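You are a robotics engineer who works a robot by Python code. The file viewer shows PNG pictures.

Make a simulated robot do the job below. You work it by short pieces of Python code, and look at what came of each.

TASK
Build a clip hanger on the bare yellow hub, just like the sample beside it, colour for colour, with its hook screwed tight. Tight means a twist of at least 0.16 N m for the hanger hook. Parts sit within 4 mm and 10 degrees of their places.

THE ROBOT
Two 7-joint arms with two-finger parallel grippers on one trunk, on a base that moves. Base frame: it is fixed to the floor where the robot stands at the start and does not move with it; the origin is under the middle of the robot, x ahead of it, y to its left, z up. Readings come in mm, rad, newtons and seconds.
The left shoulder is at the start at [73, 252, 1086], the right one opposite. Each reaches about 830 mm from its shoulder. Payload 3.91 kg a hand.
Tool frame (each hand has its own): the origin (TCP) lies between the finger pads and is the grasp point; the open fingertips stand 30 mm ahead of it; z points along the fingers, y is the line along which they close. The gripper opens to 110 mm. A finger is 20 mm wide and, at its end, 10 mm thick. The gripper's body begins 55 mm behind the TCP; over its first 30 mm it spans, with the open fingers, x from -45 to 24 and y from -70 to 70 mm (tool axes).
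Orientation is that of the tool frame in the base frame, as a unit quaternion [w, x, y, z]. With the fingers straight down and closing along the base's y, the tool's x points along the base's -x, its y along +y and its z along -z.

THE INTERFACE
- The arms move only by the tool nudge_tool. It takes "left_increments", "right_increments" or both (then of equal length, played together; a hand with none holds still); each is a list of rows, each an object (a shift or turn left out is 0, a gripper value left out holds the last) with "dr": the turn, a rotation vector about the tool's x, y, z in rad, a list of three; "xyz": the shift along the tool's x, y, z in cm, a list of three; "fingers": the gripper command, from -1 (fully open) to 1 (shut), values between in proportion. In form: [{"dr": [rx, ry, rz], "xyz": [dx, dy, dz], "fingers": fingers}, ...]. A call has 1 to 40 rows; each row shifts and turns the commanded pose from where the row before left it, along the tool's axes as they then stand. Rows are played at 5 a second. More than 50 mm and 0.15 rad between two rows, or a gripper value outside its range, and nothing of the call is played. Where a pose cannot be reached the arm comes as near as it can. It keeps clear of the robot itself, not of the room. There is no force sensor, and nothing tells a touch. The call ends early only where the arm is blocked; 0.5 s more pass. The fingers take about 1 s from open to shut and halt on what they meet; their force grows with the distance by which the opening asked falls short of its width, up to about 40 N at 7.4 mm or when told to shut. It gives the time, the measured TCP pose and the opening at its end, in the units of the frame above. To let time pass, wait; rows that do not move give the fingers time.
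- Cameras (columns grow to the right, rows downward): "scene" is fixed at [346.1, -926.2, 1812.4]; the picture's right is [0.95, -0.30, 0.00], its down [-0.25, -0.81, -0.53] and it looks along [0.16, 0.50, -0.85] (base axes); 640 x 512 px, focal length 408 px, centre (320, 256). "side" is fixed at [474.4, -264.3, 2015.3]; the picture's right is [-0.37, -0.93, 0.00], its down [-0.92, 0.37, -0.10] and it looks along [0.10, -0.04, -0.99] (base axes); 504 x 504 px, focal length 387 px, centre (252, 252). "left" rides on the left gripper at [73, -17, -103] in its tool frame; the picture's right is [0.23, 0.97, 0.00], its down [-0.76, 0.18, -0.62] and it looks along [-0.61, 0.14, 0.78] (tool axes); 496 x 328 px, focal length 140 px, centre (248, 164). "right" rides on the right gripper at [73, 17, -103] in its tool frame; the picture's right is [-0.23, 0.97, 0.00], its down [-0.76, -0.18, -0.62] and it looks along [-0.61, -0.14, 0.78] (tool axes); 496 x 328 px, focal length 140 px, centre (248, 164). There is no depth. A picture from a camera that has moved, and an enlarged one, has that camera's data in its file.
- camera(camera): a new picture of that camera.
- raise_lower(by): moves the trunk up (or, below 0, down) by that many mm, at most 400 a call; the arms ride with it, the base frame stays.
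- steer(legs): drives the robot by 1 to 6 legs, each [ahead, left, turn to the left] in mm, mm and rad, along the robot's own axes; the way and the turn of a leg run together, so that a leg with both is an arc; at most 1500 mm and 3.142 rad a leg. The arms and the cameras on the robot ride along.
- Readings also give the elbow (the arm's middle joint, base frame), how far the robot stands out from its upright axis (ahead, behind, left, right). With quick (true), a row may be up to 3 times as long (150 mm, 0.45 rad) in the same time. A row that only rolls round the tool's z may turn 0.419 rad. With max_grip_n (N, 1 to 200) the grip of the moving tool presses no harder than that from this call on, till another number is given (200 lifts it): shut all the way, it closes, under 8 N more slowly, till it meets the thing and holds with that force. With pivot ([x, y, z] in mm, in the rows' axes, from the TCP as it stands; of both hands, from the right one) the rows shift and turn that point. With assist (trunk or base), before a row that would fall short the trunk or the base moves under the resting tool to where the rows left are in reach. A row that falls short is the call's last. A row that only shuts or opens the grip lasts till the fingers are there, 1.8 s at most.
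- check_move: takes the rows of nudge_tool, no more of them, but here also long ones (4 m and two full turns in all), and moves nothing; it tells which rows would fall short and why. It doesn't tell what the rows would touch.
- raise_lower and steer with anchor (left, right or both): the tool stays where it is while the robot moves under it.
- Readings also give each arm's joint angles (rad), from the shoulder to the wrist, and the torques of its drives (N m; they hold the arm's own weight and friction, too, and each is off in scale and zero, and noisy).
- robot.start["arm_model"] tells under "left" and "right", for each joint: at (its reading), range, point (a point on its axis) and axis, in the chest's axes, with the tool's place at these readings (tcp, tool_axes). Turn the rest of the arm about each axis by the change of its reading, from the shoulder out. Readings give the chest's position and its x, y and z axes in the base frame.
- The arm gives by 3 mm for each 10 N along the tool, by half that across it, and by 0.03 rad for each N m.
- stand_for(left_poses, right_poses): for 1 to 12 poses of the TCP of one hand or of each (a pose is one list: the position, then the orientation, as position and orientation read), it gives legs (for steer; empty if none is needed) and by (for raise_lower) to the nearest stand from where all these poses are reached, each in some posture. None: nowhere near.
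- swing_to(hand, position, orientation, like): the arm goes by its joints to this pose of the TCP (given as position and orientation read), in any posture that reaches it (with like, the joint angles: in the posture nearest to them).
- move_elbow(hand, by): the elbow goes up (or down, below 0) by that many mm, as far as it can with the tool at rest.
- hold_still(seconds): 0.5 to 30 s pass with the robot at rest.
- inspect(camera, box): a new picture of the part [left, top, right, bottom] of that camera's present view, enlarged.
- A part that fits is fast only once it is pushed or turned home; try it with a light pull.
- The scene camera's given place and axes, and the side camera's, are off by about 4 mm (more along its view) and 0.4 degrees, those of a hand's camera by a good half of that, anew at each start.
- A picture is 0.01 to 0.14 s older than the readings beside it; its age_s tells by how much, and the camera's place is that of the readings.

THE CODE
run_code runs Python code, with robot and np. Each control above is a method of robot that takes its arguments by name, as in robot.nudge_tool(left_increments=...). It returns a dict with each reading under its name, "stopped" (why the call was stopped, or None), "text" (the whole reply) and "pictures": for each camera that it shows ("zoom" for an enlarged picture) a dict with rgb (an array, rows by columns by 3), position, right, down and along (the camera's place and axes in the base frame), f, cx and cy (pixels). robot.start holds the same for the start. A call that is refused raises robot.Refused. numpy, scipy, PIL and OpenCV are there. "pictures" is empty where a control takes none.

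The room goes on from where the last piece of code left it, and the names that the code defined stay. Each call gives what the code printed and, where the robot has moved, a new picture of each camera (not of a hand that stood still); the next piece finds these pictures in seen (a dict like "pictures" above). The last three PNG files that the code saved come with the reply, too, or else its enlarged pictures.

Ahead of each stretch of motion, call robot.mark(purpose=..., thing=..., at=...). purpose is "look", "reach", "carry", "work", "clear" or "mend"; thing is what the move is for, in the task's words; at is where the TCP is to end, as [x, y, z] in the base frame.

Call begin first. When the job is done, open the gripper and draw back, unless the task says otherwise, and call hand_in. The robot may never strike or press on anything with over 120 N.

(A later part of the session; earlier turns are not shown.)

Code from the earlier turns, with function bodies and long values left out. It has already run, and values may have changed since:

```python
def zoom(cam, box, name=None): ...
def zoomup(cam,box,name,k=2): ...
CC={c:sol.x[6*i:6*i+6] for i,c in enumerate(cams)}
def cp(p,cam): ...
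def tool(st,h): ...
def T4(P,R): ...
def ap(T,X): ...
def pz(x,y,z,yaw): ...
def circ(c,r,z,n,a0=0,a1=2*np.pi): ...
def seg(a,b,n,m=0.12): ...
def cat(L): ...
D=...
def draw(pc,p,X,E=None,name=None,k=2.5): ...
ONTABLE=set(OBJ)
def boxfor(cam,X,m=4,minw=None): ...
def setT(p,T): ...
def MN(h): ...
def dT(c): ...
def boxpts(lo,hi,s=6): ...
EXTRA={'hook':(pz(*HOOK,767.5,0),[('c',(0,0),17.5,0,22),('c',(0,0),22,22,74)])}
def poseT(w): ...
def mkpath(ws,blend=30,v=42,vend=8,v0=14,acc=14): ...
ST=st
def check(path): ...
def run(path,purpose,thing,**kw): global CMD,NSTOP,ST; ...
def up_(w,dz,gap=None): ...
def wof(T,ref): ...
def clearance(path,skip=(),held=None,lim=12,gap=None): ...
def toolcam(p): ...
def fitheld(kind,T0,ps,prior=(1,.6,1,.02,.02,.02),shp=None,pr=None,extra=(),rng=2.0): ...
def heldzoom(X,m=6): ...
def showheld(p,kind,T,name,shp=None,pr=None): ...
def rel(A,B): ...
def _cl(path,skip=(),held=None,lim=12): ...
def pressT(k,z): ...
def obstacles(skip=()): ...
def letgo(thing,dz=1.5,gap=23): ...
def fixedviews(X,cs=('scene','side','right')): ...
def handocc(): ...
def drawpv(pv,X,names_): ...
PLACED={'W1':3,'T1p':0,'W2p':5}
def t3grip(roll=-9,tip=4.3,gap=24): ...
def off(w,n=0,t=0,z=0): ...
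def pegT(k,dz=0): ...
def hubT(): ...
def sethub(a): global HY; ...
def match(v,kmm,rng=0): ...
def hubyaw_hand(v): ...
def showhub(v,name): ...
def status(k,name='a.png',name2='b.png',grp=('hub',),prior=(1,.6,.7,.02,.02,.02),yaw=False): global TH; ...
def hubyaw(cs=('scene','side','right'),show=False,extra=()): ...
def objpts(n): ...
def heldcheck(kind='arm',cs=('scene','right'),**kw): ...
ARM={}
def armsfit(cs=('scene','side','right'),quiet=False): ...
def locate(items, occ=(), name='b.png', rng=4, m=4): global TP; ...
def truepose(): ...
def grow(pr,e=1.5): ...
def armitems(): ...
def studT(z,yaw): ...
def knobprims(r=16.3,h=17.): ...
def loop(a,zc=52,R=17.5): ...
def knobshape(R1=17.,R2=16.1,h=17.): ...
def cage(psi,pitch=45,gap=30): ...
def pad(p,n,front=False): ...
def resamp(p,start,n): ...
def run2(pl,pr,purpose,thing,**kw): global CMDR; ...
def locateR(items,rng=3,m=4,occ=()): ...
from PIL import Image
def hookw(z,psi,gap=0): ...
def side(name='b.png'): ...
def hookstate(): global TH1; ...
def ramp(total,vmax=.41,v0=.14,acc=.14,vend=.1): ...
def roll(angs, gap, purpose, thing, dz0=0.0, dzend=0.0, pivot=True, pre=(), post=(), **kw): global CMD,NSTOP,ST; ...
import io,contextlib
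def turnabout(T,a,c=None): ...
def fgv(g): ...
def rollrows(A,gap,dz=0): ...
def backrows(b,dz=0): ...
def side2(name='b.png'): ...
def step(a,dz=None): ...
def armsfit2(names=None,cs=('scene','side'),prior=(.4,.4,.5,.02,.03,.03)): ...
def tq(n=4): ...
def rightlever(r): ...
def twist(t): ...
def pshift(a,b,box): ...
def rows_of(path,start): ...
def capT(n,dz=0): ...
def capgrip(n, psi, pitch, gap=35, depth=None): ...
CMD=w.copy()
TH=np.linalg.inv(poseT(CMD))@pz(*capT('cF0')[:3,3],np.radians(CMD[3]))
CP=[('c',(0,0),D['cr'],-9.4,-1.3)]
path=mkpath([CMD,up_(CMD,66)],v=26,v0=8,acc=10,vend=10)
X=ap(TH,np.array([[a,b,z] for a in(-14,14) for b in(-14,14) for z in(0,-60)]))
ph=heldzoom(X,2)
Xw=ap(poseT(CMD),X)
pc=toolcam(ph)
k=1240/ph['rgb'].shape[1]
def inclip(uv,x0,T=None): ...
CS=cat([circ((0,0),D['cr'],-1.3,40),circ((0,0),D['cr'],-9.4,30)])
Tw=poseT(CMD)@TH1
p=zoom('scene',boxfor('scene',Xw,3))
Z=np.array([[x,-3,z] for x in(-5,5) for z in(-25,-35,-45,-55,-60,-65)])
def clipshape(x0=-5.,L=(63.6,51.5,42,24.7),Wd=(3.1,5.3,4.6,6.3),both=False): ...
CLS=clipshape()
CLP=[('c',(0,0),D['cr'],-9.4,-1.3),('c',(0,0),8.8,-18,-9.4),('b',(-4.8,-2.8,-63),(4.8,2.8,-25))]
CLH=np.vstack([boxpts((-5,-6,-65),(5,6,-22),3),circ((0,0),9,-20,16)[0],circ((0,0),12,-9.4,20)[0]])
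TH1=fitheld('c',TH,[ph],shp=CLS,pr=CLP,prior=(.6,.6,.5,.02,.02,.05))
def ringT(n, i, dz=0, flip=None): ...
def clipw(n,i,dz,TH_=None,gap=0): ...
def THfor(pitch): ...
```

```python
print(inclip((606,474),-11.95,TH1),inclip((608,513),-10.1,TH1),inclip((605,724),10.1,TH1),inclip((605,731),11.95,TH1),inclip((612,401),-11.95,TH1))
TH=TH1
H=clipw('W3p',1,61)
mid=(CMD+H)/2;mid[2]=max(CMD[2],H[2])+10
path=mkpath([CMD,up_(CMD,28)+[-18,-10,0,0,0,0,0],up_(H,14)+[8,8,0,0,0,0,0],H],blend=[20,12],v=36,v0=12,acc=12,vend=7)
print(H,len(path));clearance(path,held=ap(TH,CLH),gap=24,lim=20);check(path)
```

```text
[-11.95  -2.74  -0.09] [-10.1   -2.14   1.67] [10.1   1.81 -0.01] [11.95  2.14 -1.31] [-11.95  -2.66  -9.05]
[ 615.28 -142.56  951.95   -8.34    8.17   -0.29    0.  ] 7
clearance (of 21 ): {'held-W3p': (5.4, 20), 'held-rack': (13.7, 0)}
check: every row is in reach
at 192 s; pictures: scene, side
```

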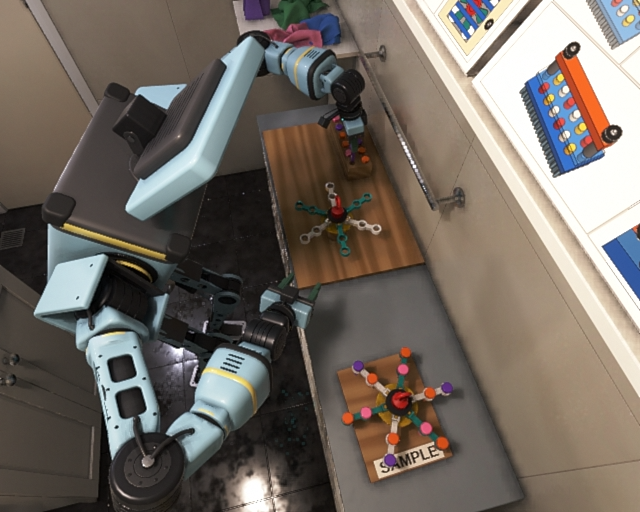

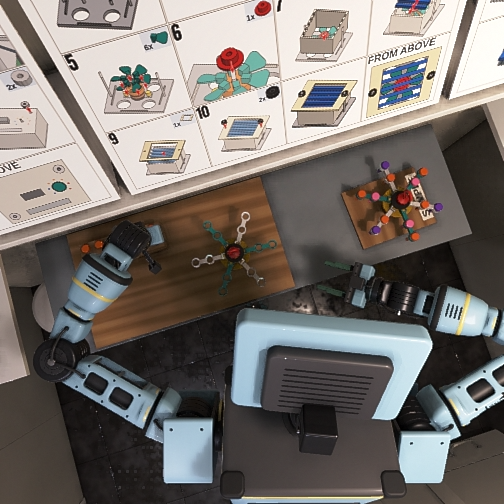

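```python
r=run(path,'carry','purple clip')
X_,T_=CLS;X_=X_.copy();X_[:40,2]=-0.7-0.6*X_[:40,0]/12;CLS=(X_,T_)
CLB=clipshape(both=True)
CLX=np.array([[a,b,z] for a in(-13,13) for b in(-13,13) for z in(0,-64)])
CLIPS={}
def occl(): return [(T,CLP) for T in CLIPS.values()]+[EXTRA['disc'],EXTRA['hook']]
def hover(n,i,show=True):
    global TH1,TPT
    ph=heldzoom(ap(TH,CLX),2);TH1=fitheld('c',TH,[ph],shp=CLS,pr=CLP,prior=(.6,.6,.5,.02,.02,.05))
    T0=T4(*tool(ST,'left'));Ti=np.linalg.inv(T0)
    locate(armitems(),occ=[(TH1,CLP)]+[(Ti@T,pr) for T,pr in occl()])
    Tc=truepose()@TH1;Tr,_=ringT(n,i);e=rel(Tr,Tc);tip=ap(np.linalg.inv(Tr)@Tc,np.array([[0,0,-64.]]))[0]
    print('cap vs seat',e,'tip',tip)
    if show:
        A=ARM[n];c=D['xa'] if i==0 else D['xb'];R_=ap(np.linalg.inv(truepose())@A,np.vstack([circ((c,0),D['rr'],D['hr'],40)[0],circ((c,0),9.2,D['hr']-1,30)[0]]))
        X=np.vstack([ap(TH1,CLS[0]),R_]);draw(toolcam(ph),ph,X,name='a.png')
    return Tc
Tc=hover('W3p',1)
def rightview(Xs,name='b.png',dots=None,m=3):
    with contextlib.redirect_stdout(io.StringIO()):
        TR,_=locateR(armitems(),occ=occl()+handocc())
    p=zoom('right',boxfor('right',Xs,m));pc=setT(p,TR@MN('right')@dT(CC['right']))
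    draw(pc,p,dots if dots is not None else Xs[:1],name=name);Image.open(name).rotate(180).save(name);return pc,p
pcR,pR=rightview(ap(Tc,CLX),dots=ap(Tc,CLB[0]))
pv=fixedviews(ap(Tc,CLX),('scene',));draw(pv[0][0],pv[0][1],ap(Tc,CLB[0]),name='c.png')
```

```text
[87] t=193.4 stop=None err(world) [-2.18  0.86  0.55] deg [ 0.31  0.   -0.05] gap 23.0 J [ 2.26  1.05 -1.58  2.13  1.56 -1.6   1.3 ] tq [12.89 -1.8   6.5  -0.31 -0.05  0.04  0.  ]
held shift [-0.25 -0.07  0.21] deg [ 0.   -0.27 -0.49] sd [0.22 0.09 0.3  0.18 0.14 1.54] n 95 med 0.7
locate: vs reading [ 0.41 -0.36  0.36] sd [0.1  0.08 0.16] n [62, 100, 41, 93, 97, 120] med 0.55 true-cmd [-1.95  0.33  0.21 -0.12 -0.03 -0.18]
cap vs seat [-2.24  0.05 61.42  0.18 -0.25 -0.59] tip [-1.96  0.26 -2.58]
at 193 s; pictures: scene, left, side, a.png, b.png, c.png
```

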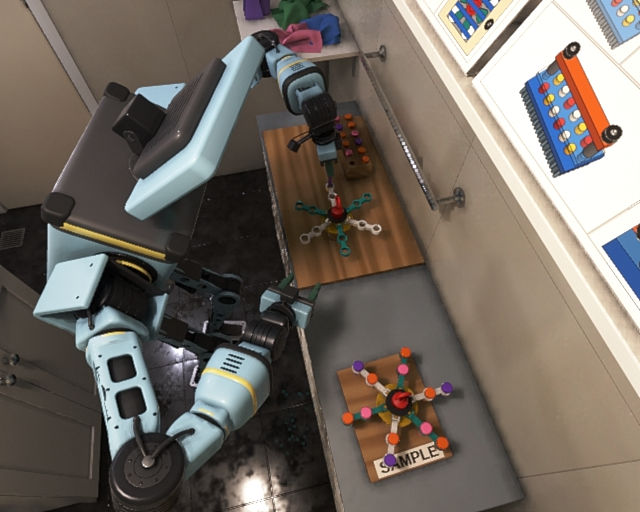

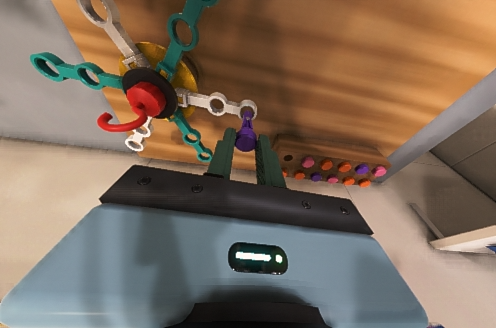

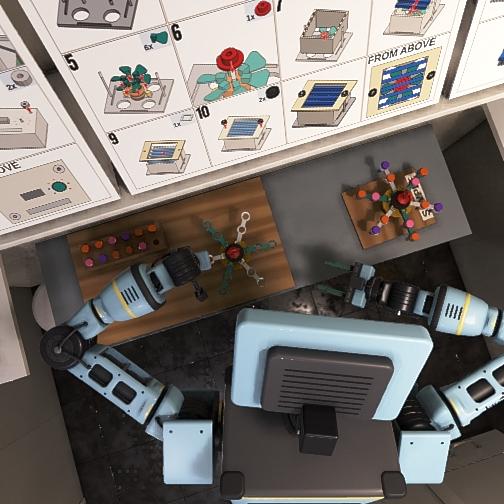

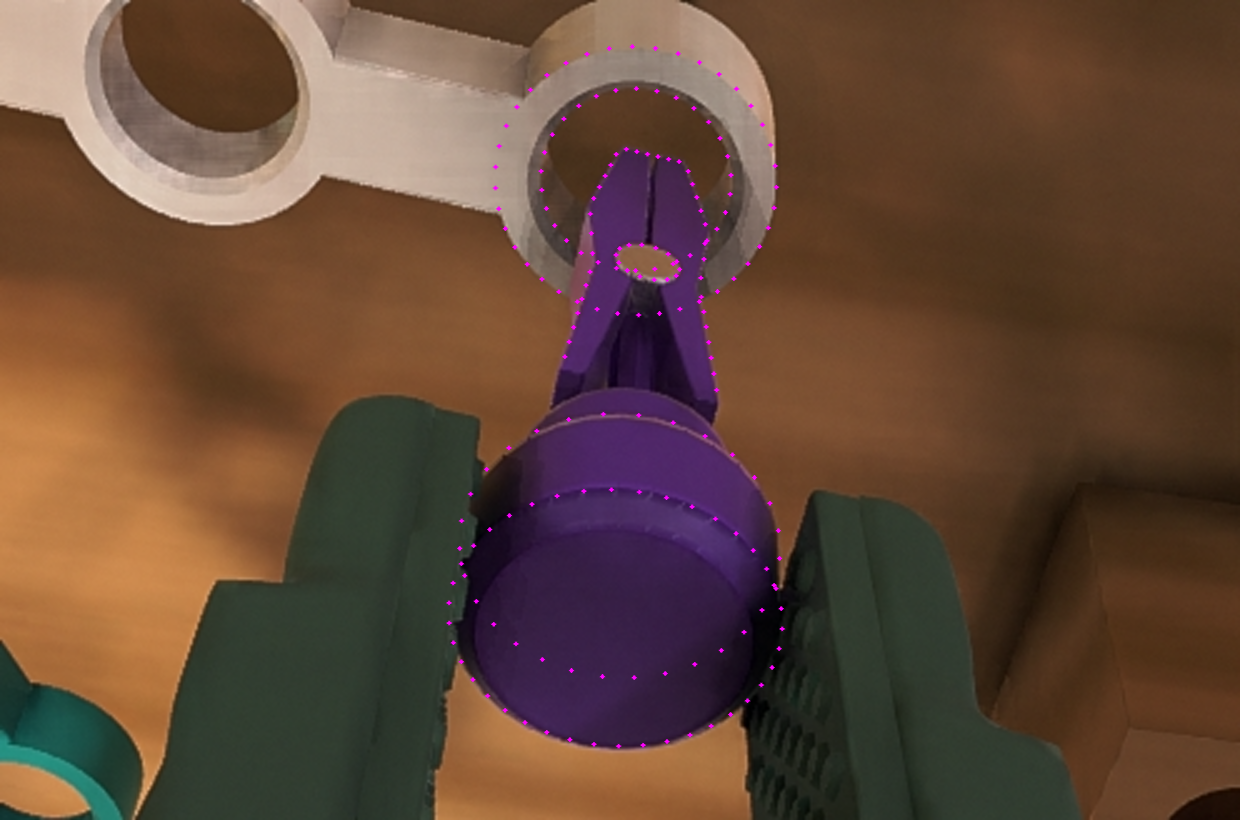

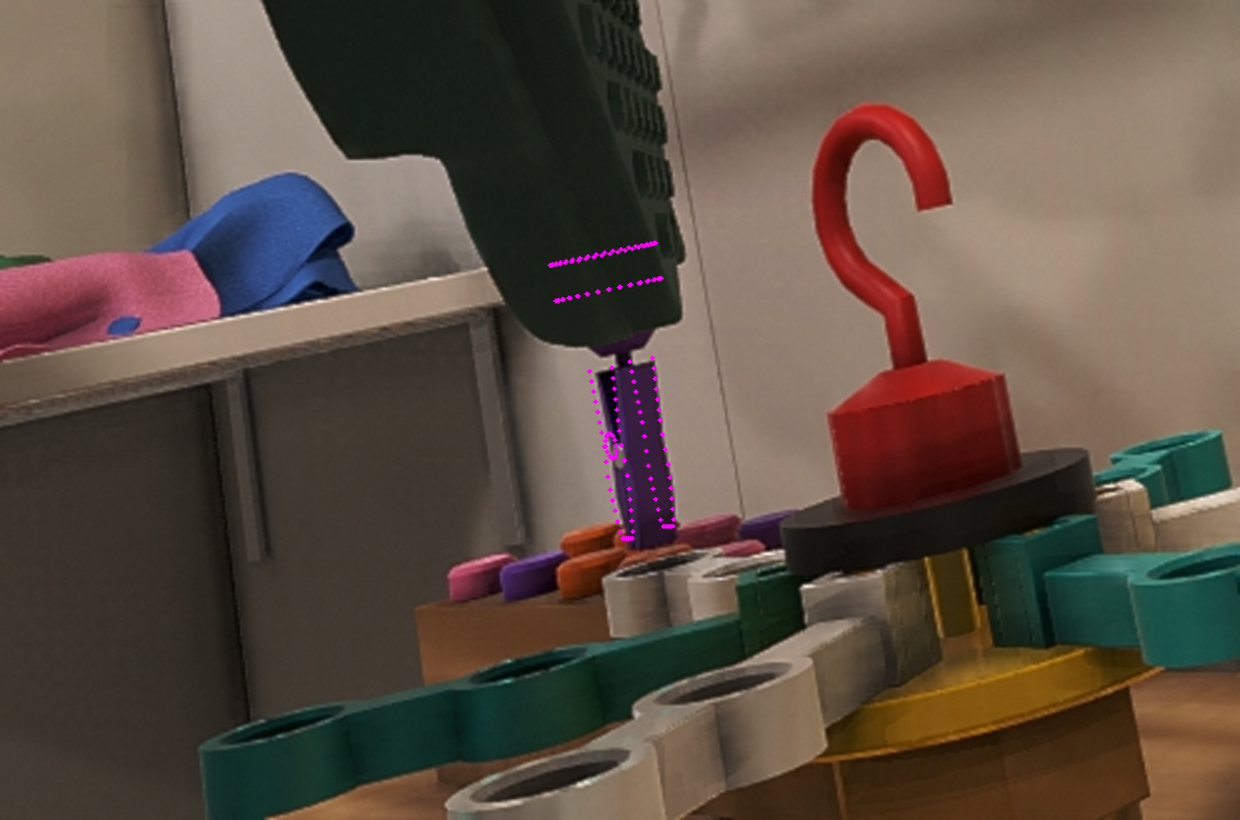

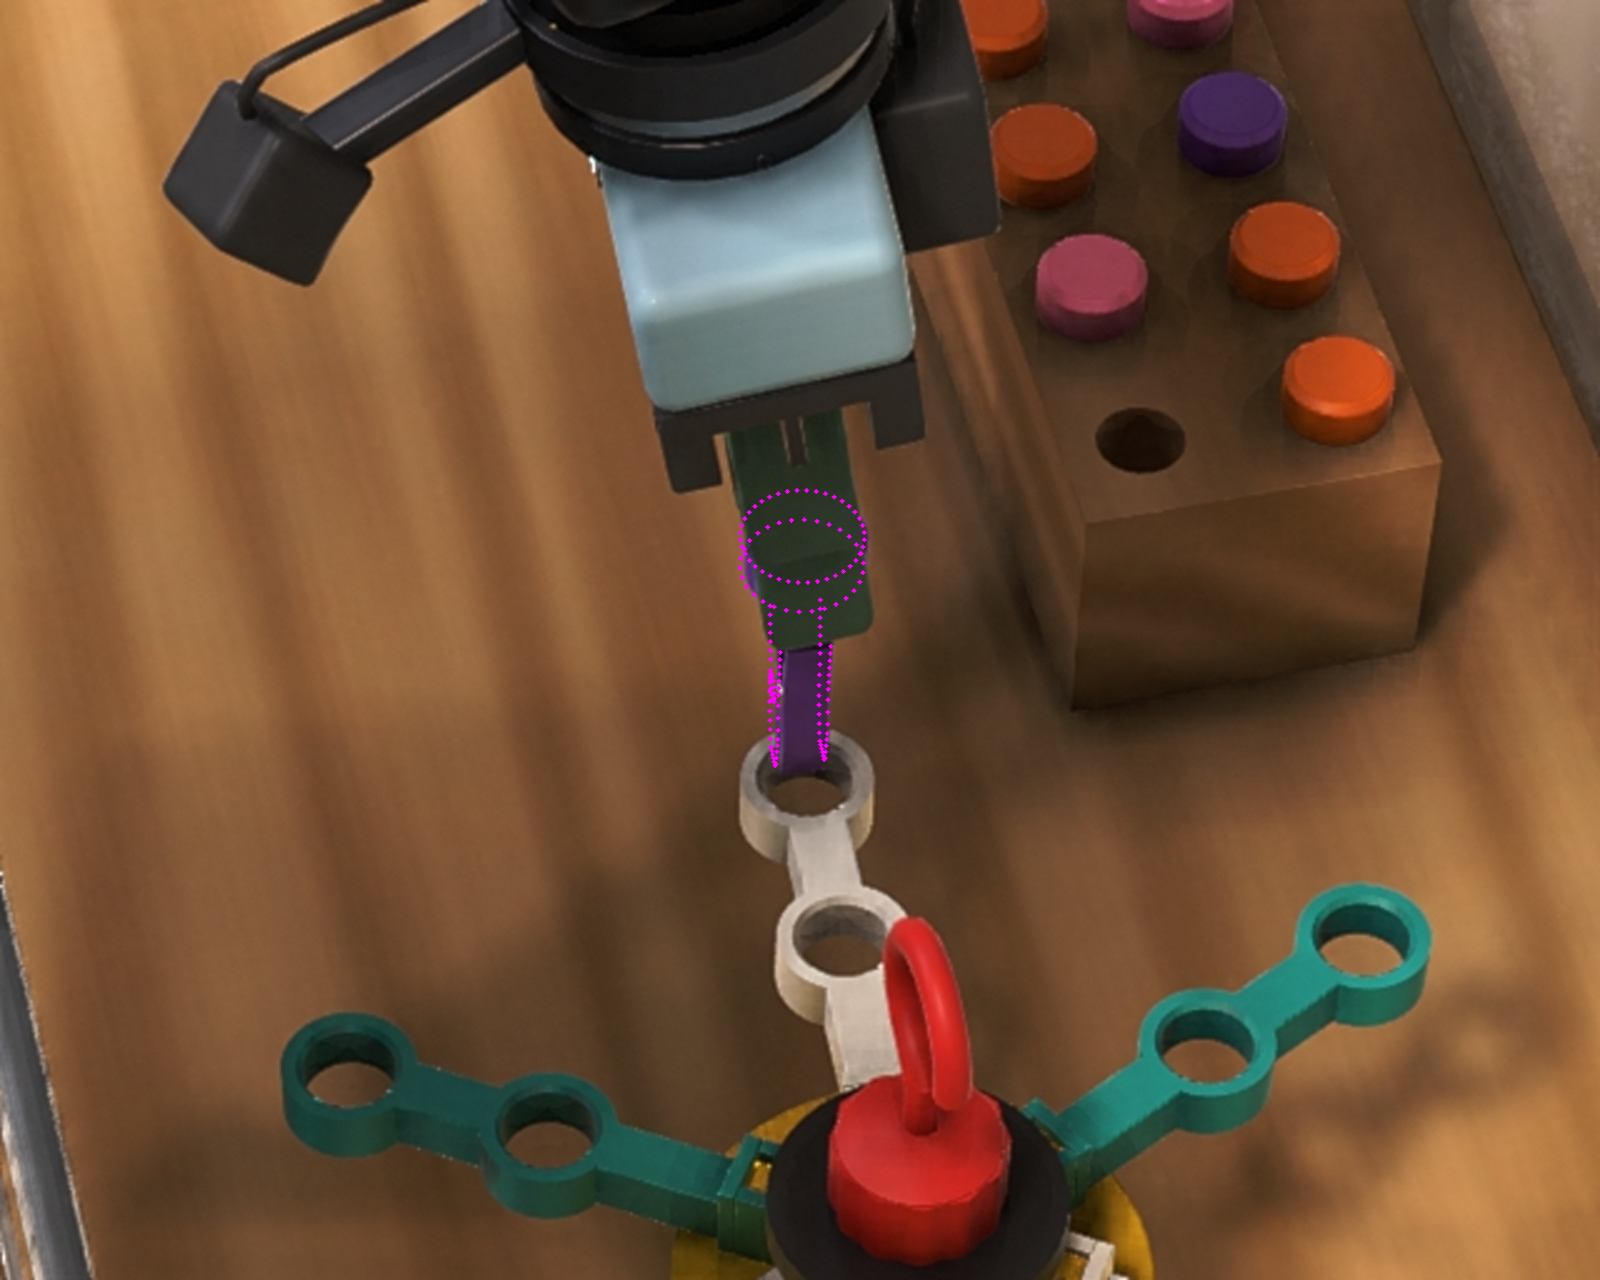

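```python
def clipshape(x0=-4.3,L=(65.2,53,43.4,25.9),Wd=(3.13,5.35,4.65,6.35),both=False):
    c0=circ((0,0),D['cr'],-1.3,40);X_=c0[0].copy();X_[:,2]=-0.7-0.6*X_[:,0]/12
    S_=[(X_,c0[1]),circ((0,0),D['cr'],-9.4,30)]
    for x in ((x0,-x0) if both else (x0,)):
        for s in(1,-1):
            V=[(x,s*w_,-l) for w_,l in zip(Wd,L)]
            S_+=[seg(V[0],V[1],5,.12),seg(V[1],V[2],3,.15),seg(V[2],V[3],7,.1)]
        S_+=[seg((x,-Wd[0],-L[0]),(x,Wd[0],-L[0]),6,.1)]
    t=np.linspace(0,2*np.pi,14,endpoint=False)
    S_+=[(np.stack([0*t+x0-.4,2.75*np.cos(t),-44.8+2.75*np.sin(t)],1),np.stack([0*t,-np.sin(t),np.cos(t)],1))]
    return cat(S_)
CLS=clipshape();CLB=clipshape(both=True);CLP=[('c',(0,0),D['cr'],-9.4,-1.3),('c',(0,0),8.8,-18,-9.4),('b',(-4.1,-2.8,-64.5),(4.1,2.8,-26))]
CLH=np.vstack([boxpts((-4.5,-6,-66),(4.5,6,-22),3),circ((0,0),9,-20,16)[0],circ((0,0),12,-9.4,20)[0]])
Tc=hover('W3p',1,show=False)
TH=TH1;CMD=wof(truepose(),CMD);CMD[6]=0
path=np.array([clipw('W3p',1,dz) for dz in (58.5,53,44,32,21,13,8,5)]);print(path)
r=run(path,'carry','purple clip')
Tc=hover('W3p',1)
pcR,pR=rightview(ap(Tc,CLX),dots=ap(Tc,CLB[0]))
zoomup('scene',boxfor('scene',ap(Tc,CLX),12),'c.png',2)
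```

```text
held shift [ 0.44 -0.   -0.21] deg [ 0.14  0.21 -0.4 ] sd [0.21 0.08 0.3  0.17 0.13 1.6 ] n 96 med 0.46
locate: vs reading [ 0.41 -0.36  0.36] sd [0.1  0.08 0.16] n [62, 100, 41, 93, 97, 120] med 0.53 true-cmd [-1.94  0.33  0.2  -0.12 -0.03 -0.18]
cap vs seat [-1.54  0.12 60.99  0.32  0.24 -0.5 ] tip [-1.81  0.49 -3.  ]
[[ 614.77 -142.46  949.64   -7.92    8.38   -0.15    0.  ]
 [ 614.77 -142.46  944.14   -7.92    8.38   -0.15    0.  ]
 [ 614.77 -142.46  935.14   -7.92    8.38   -0.15    0.  ]
 [ 614.77 -142.46  923.14   -7.92    8.38   -0.15    0.  ]
 [ 614.77 -142.46  912.14   -7.92    8.38   -0.15    0.  ]
 [ 614.77 -142.46  904.14   -7.92    8.38   -0.15    0.  ]
 [ 614.77 -142.46  899.14   -7.92    8.38   -0.15    0.  ]
 [ 614.77 -142.46  896.14   -7.92    8.38   -0.15    0.  ]]
[88] t=195.3 stop=None err(world) [ 1.83  1.06 -0.64] deg [-0.28 -0.21  0.07] gap 23.0 J [ 2.2   1.06 -1.68  2.14  1.45 -1.48  1.33] tq [13.46 -2.24  7.01 -0.15 -0.1   0.05 -0.01]
held shift [-0.59 -0.01  0.17] deg [-0.01 -0.58  0.03] sd [0.22 0.08 0.3  0.16 0.12 1.7 ] n 85 med 0.53
locate: vs reading [ 1.84 -0.77 -0.09] sd [0.08 0.08 0.15] n [54, 73, 39, 56, 83, 98] med 0.73 true-cmd [ 0.47  0.29 -1.04  0.46  0.19  0.27]
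cap vs seat [-0.08  0.26  4.14 -0.27 -0.77  0.45] tip [  0.78  -0.04 -59.85]
at 195 s; pictures: scene, left, side, a.png, b.png, c.png
```

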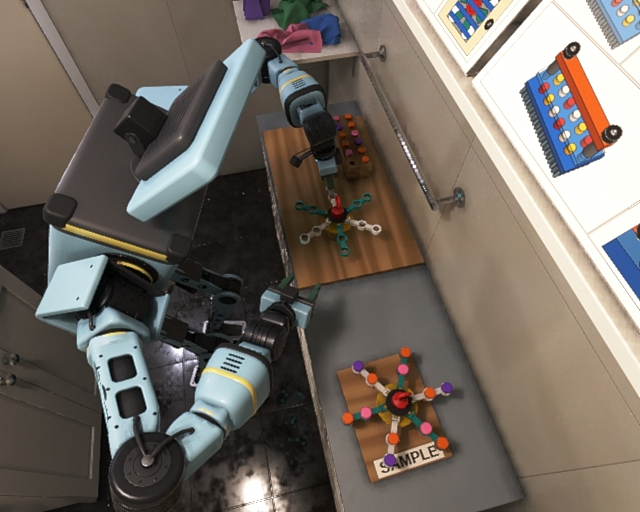

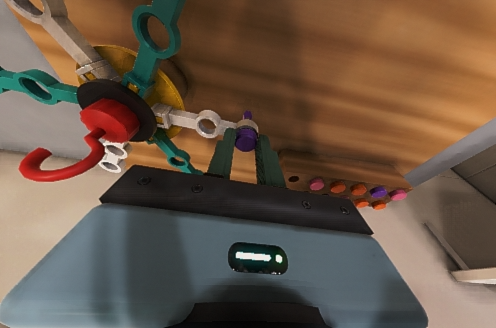

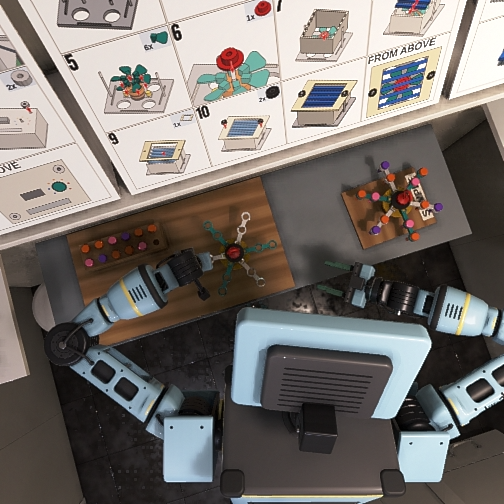

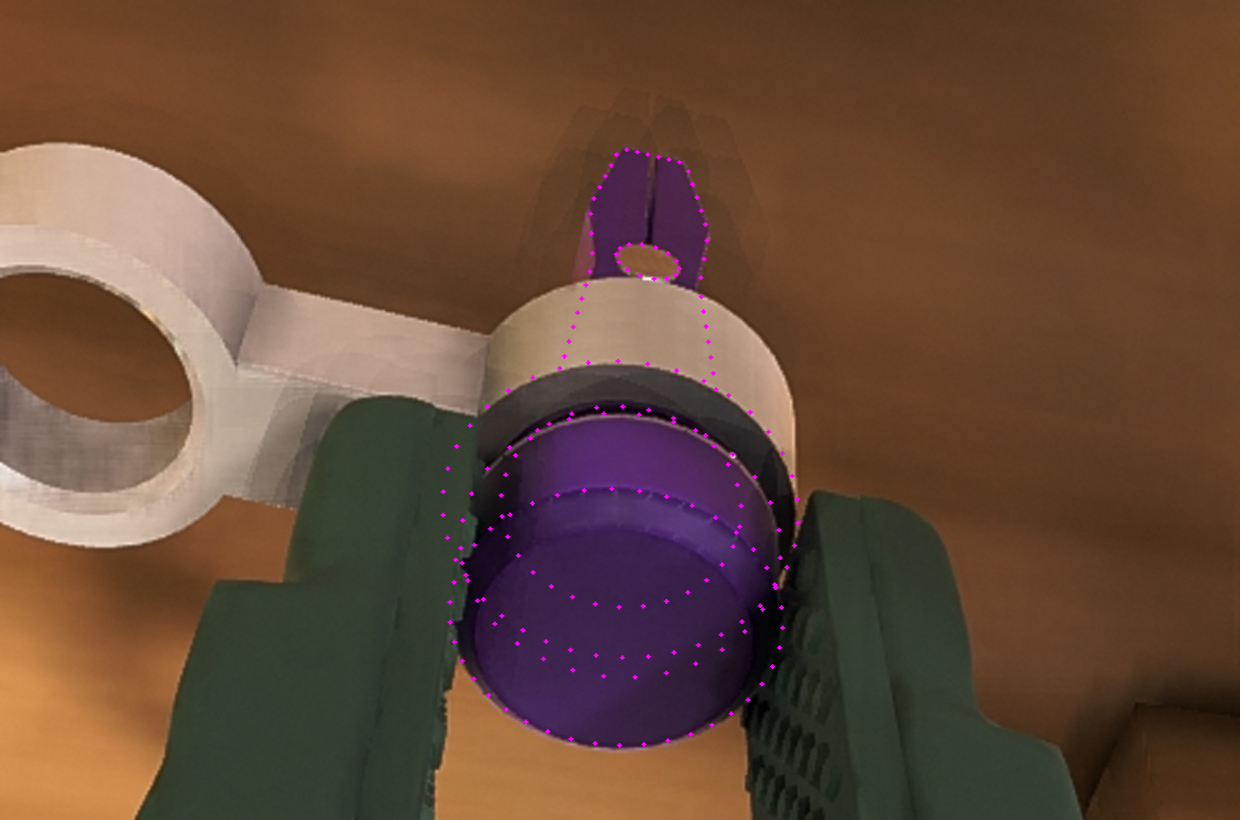

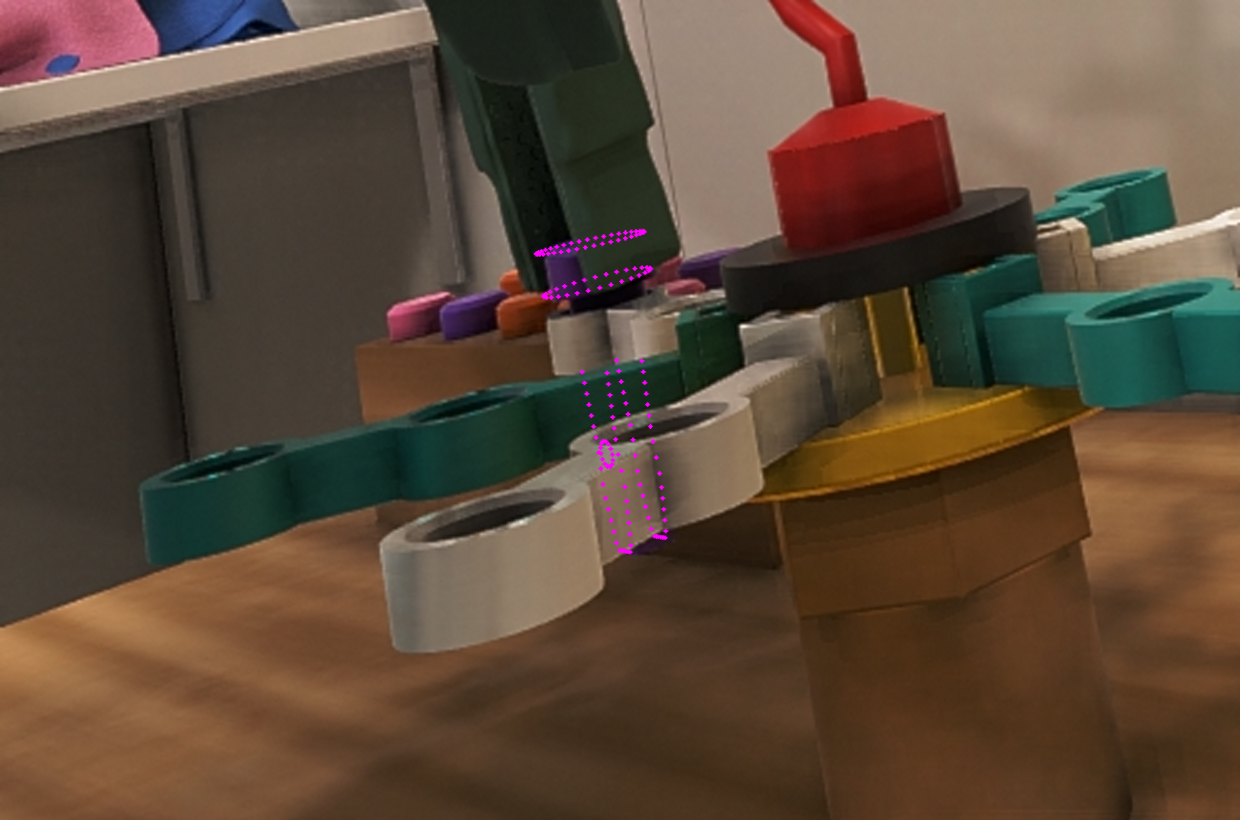

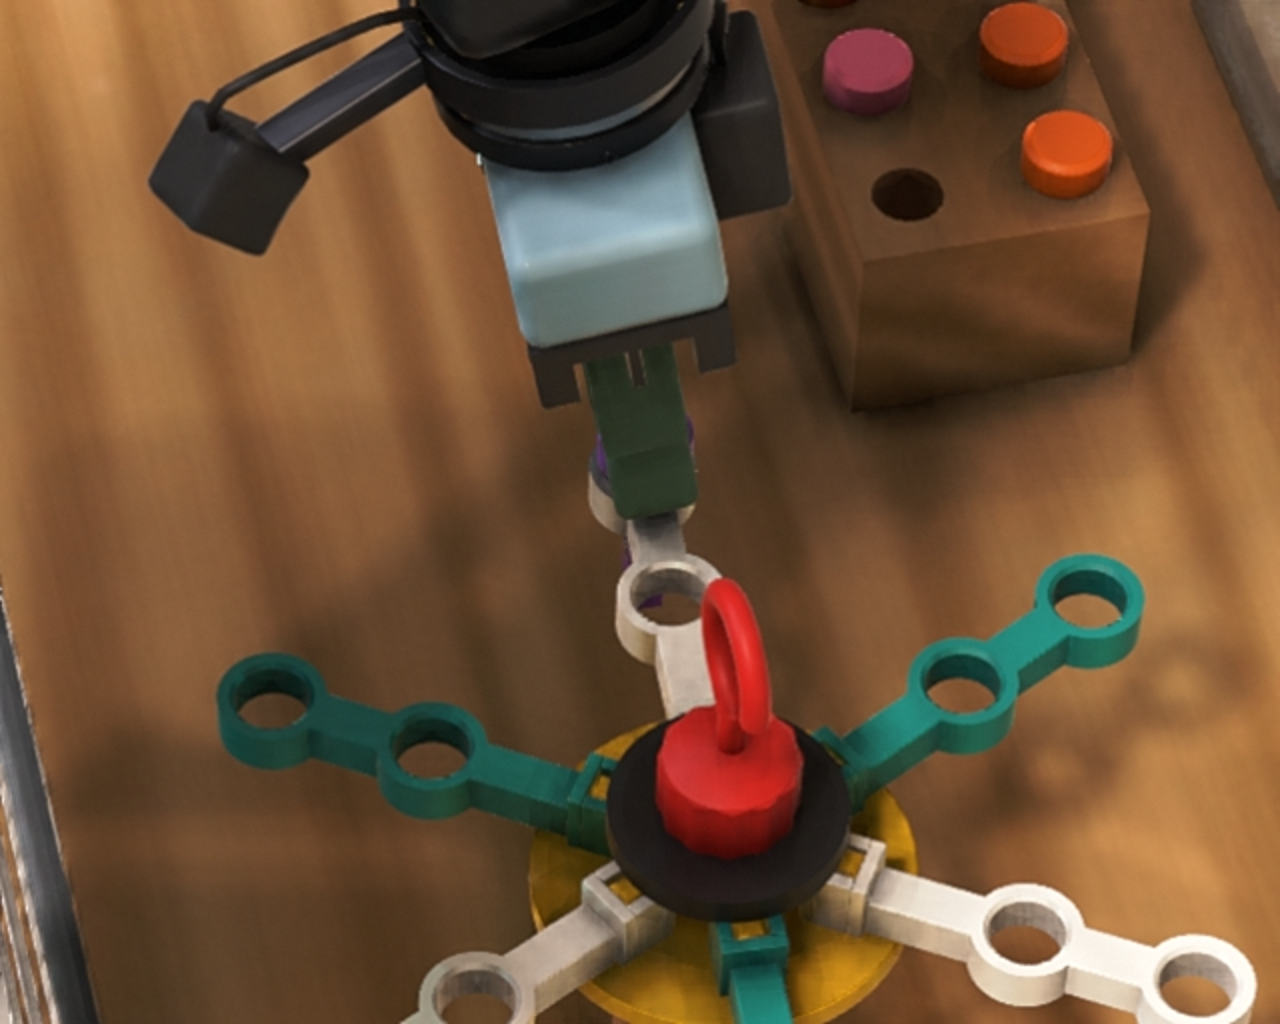

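```python
ARM1={n:T.copy() for n,T in ARM.items()}
pb=zoom('right',[210,75,310,141])
r=run(np.array([up_(CMD,-3),up_(CMD,-5.5),up_(CMD,-7)]),'work','purple clip')
ph=heldzoom(ap(TH,CLX),2);Image.fromarray(ph['rgb']).resize((1240,820),Image.BICUBIC).save('a.png')
pa=zoom('right',[210,75,310,141])
Image.fromarray(np.vstack([pb['rgb'][::-1,::-1],pa['rgb'][::-1,::-1]])).resize((992,1312),Image.BICUBIC).save('b.png')
armsfit2()
```

```text
[89] t=196.3 stop=None err(world) [0.93 1.26 0.96] deg [-0.28 -0.21  0.07] gap 23.0 J [ 2.19  1.06 -1.68  2.14  1.43 -1.48  1.33] tq [11.63 -0.96  6.2   0.71 -0.01  0.26  0.1 ]
W1 [-0.33 -0.67  0.57  0.94 -0.62 -0.56] [122, 116] med 0.41
T1p [-0.04 -0.59  0.45 -1.1   0.26  0.1 ] [107, 112] med 0.6
W2p [-0.22 -0.46  0.95 -0.04 -0.58 -0.16] [125, 112] med 0.49
T3p [-0.39  0.06  0.74  0.33 -1.07 -0.36] [124, 115] med 0.57
T2p [-0.25 -0.54  0.41  1.21  0.03 -0.55] [116, 118] med 0.49
W3p [-0.15 -0.17  0.7  -0.09  0.68 -0.27] [38, 39] med 0.5
at 196 s; pictures: scene, left, side, a.png, b.png
```

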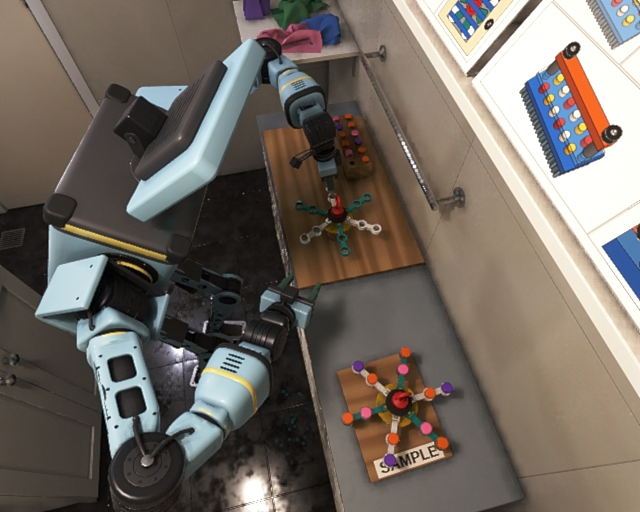

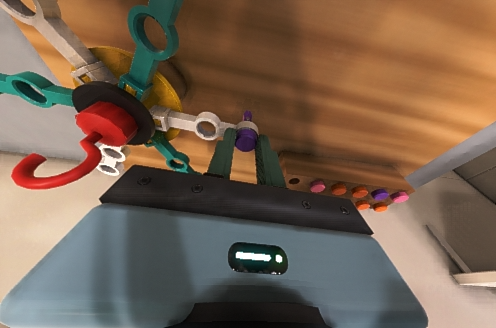

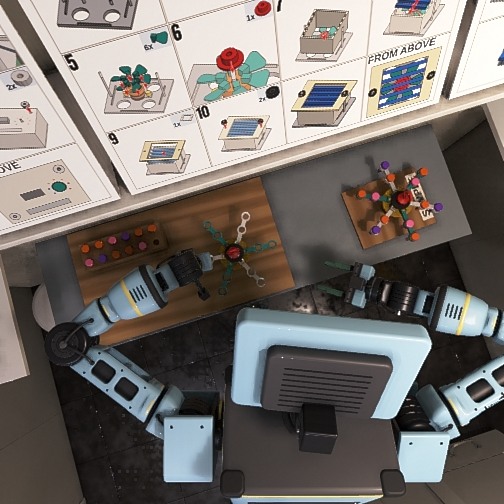

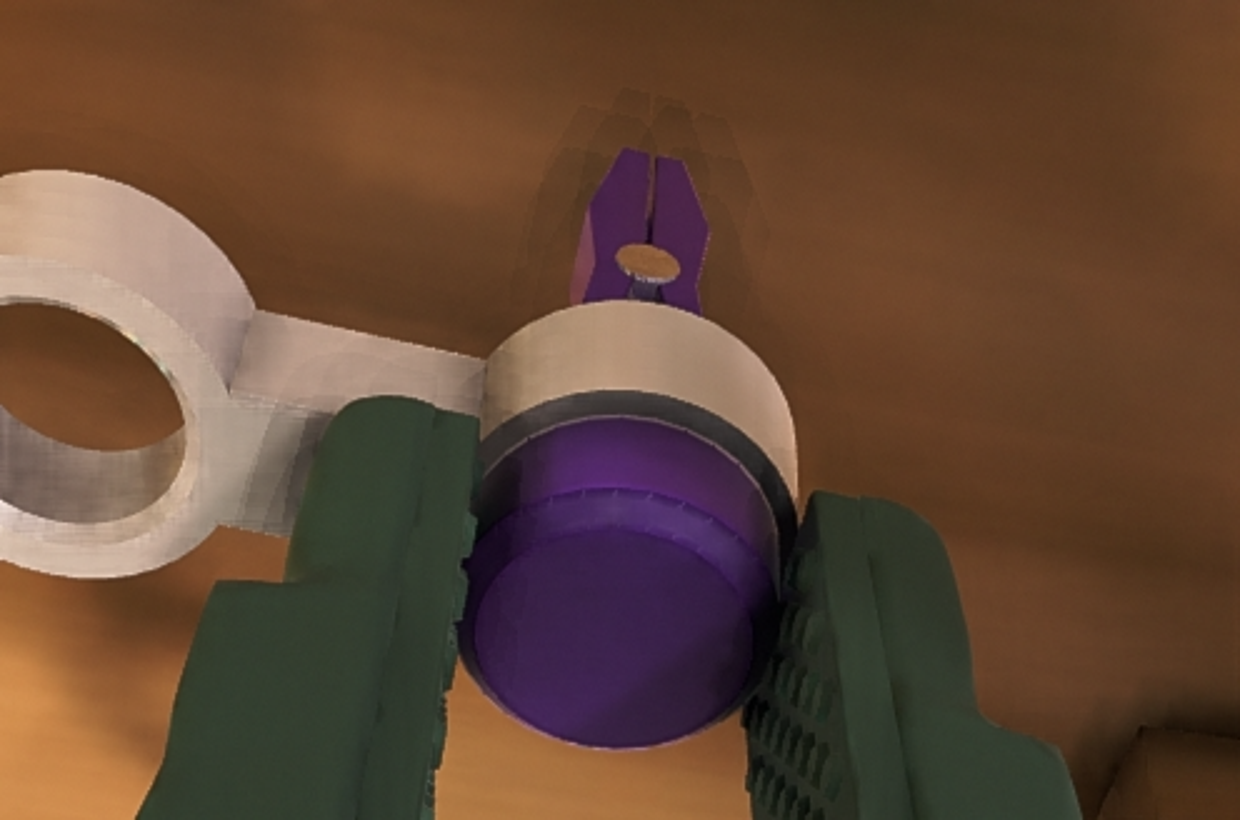

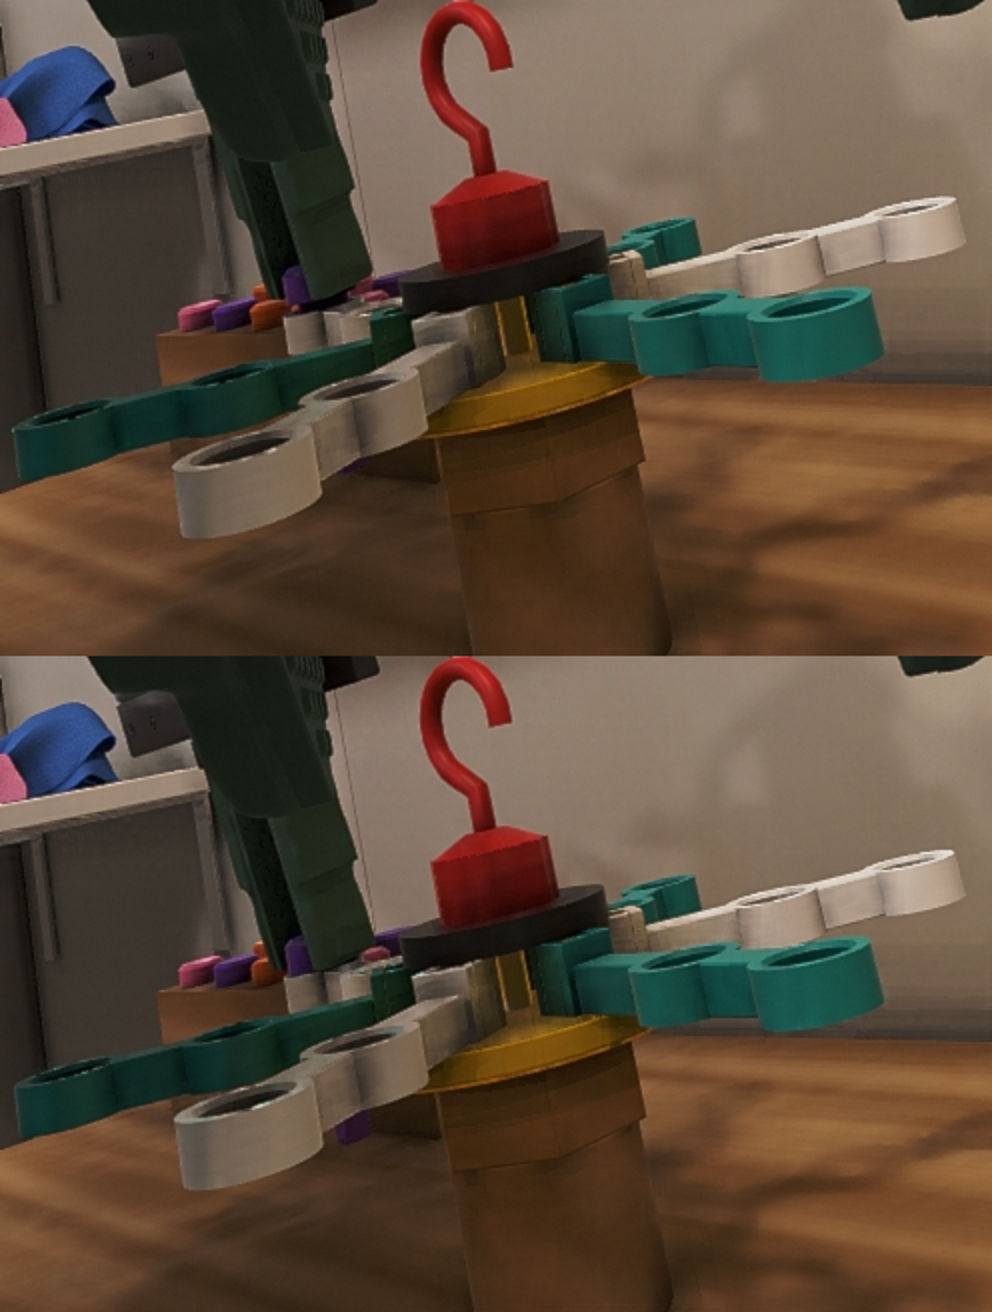

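```python
r=run(np.array([up_(CMD,3),up_(CMD,6)]),'work','purple clip')
ph=heldzoom(ap(TH,CLX),2);Image.fromarray(ph['rgb']).resize((1240,820),Image.BICUBIC).save('a.png')
pa2=zoom('right',[210,75,310,141])
Image.fromarray(np.vstack([pa['rgb'][::-1,::-1],pa2['rgb'][::-1,::-1]])).resize((992,1312),Image.BICUBIC).save('b.png')
armsfit2()
```

```text
[90] t=197.0 stop=None err(world) [ 1.53  0.36 -0.54] deg [-0.28 -0.21  0.07] gap 23.0 J [ 2.19  1.06 -1.67  2.14  1.44 -1.48  1.32] tq [13.49 -2.01  6.94  0.    0.02 -0.05  0.08]
W1 [-0.23 -0.61  0.3   0.53 -0.33 -0.79] [125, 118] med 0.4
T1p [-0.13 -0.77  0.28 -0.81 -0.1  -0.25] [107, 112] med 0.57
W2p [-0.14 -0.72  0.63  0.35 -0.24 -0.4 ] [126, 111] med 0.49
T3p [-0.31 -0.16  0.47  0.24 -0.28 -0.55] [122, 114] med 0.57
T2p [-0.33 -0.55  0.31  0.69 -0.29 -0.77] [113, 116] med 0.51
W3p [-0.3  -0.23  0.75  0.35 -0.05 -0.71] [44, 37] med 0.61
at 197 s; pictures: scene, left, side, a.png, b.png
```

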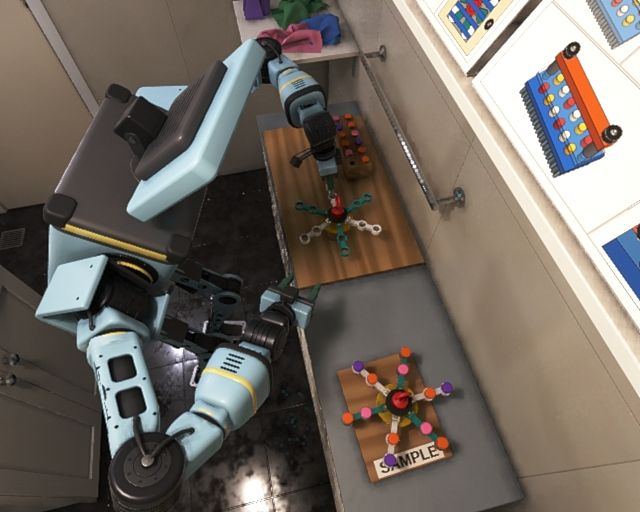

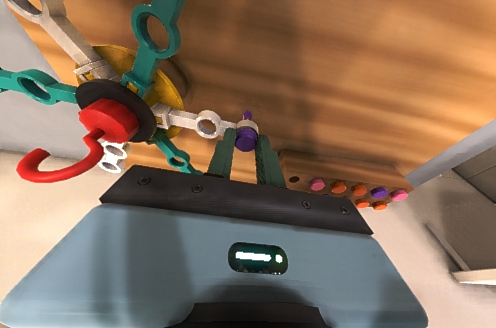

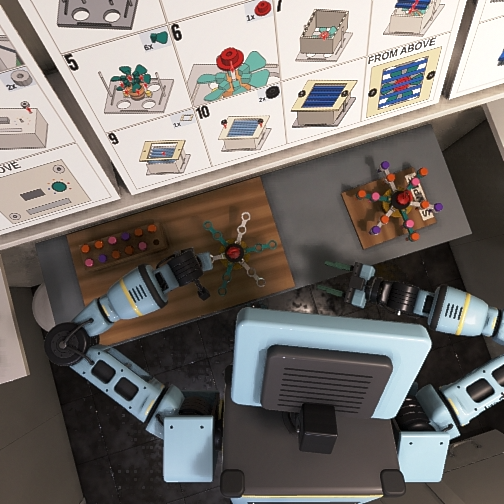

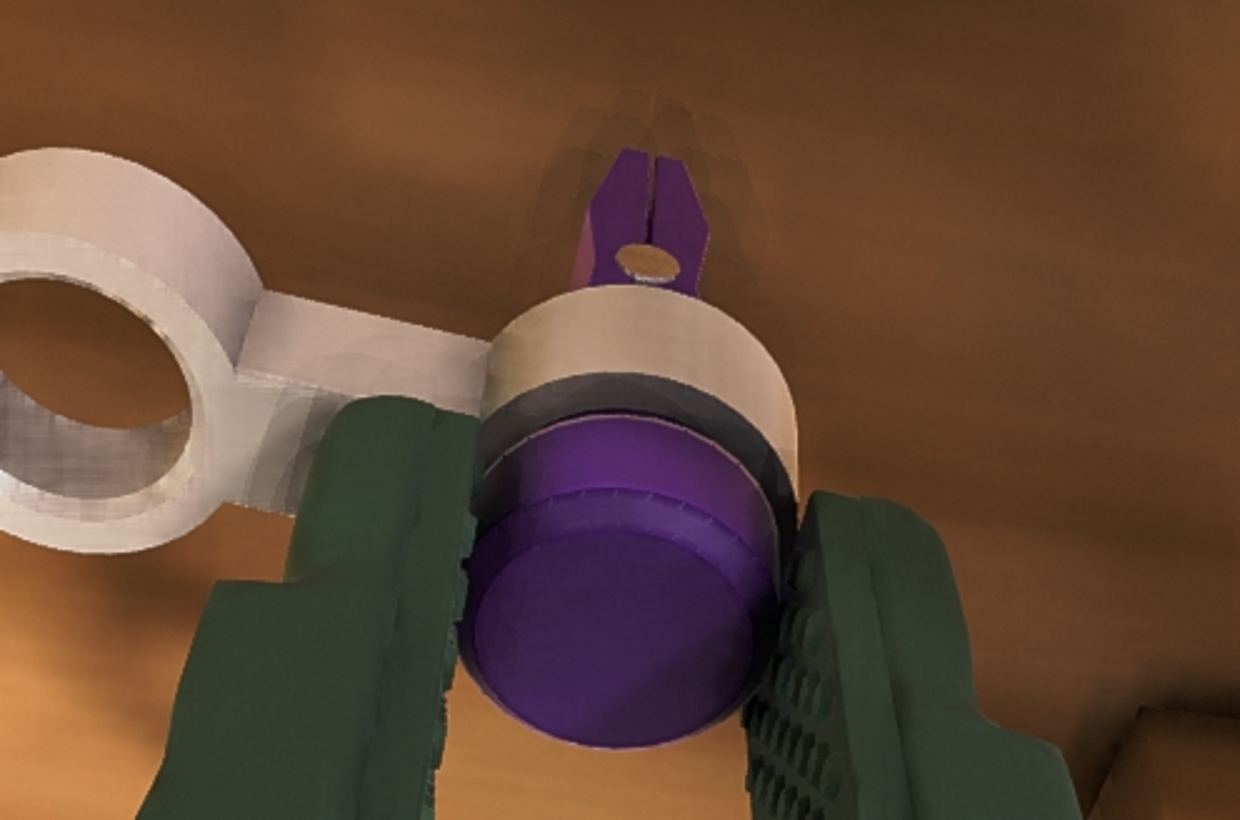

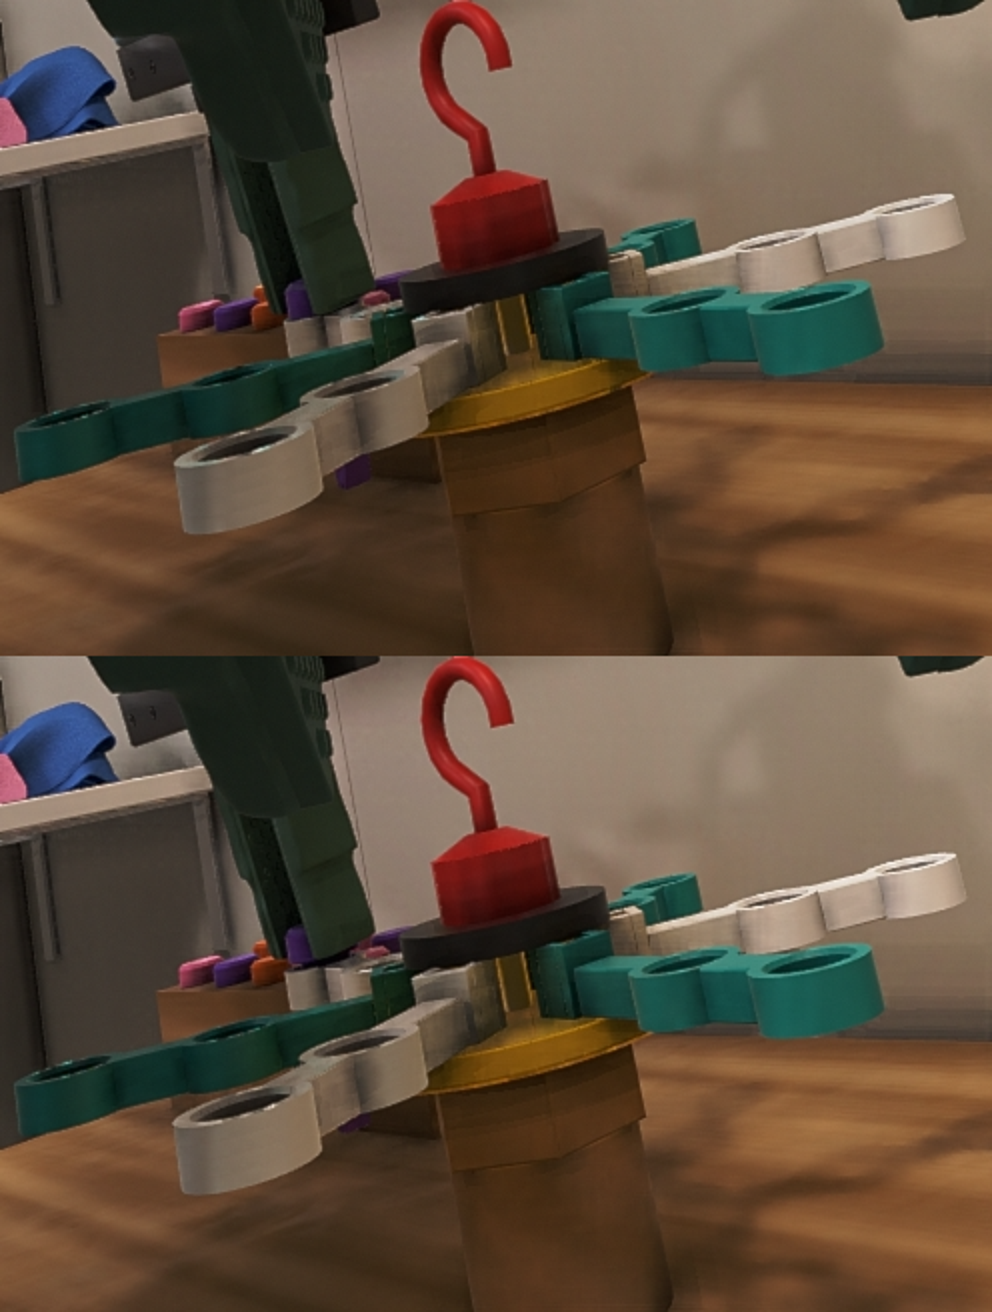

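```python
r=run(np.array([up_(CMD,-3.5),up_(CMD,-6.5),up_(CMD,-8.3),up_(CMD,-9.5)]),'work','purple clip')
ph=heldzoom(ap(TH,CLX),2);Image.fromarray(ph['rgb']).resize((1240,820),Image.BICUBIC).save('a.png')
pa3=zoom('right',[210,75,310,141])
Image.fromarray(np.vstack([pa['rgb'][::-1,::-1],pa3['rgb'][::-1,::-1]])).resize((992,1312),Image.BICUBIC).save('b.png')
armsfit2()
```

```text
[91] t=198.1 stop=None err(world) [-0.57  0.66  4.56] deg [-0.63 -0.3   0.05] gap 23.0 J [ 2.18  1.06 -1.68  2.15  1.43 -1.47  1.33] tq [ 9.14 -1.03  4.93  0.02 -0.03  0.01  0.05]
W1 [-0.36 -0.9   0.93  1.26 -1.01 -0.55] [122, 116] med 0.38
T1p [ 0.06 -0.44  0.45 -1.83  0.45 -0.05] [107, 112] med 0.55
W2p [-0.27 -0.29  1.21 -0.64 -0.92 -0.21] [124, 110] med 0.48
T3p [-0.58  0.07  1.21  0.34 -1.71 -0.4 ] [126, 113] med 0.56
T2p [-0.18 -0.78  0.46  1.57  0.31 -0.57] [116, 119] med 0.53
W3p [-0.12 -0.17  0.76  0.03  1.61 -0.63] [37, 39] med 0.64
at 198 s; pictures: scene, left, side, a.png, b.png
```

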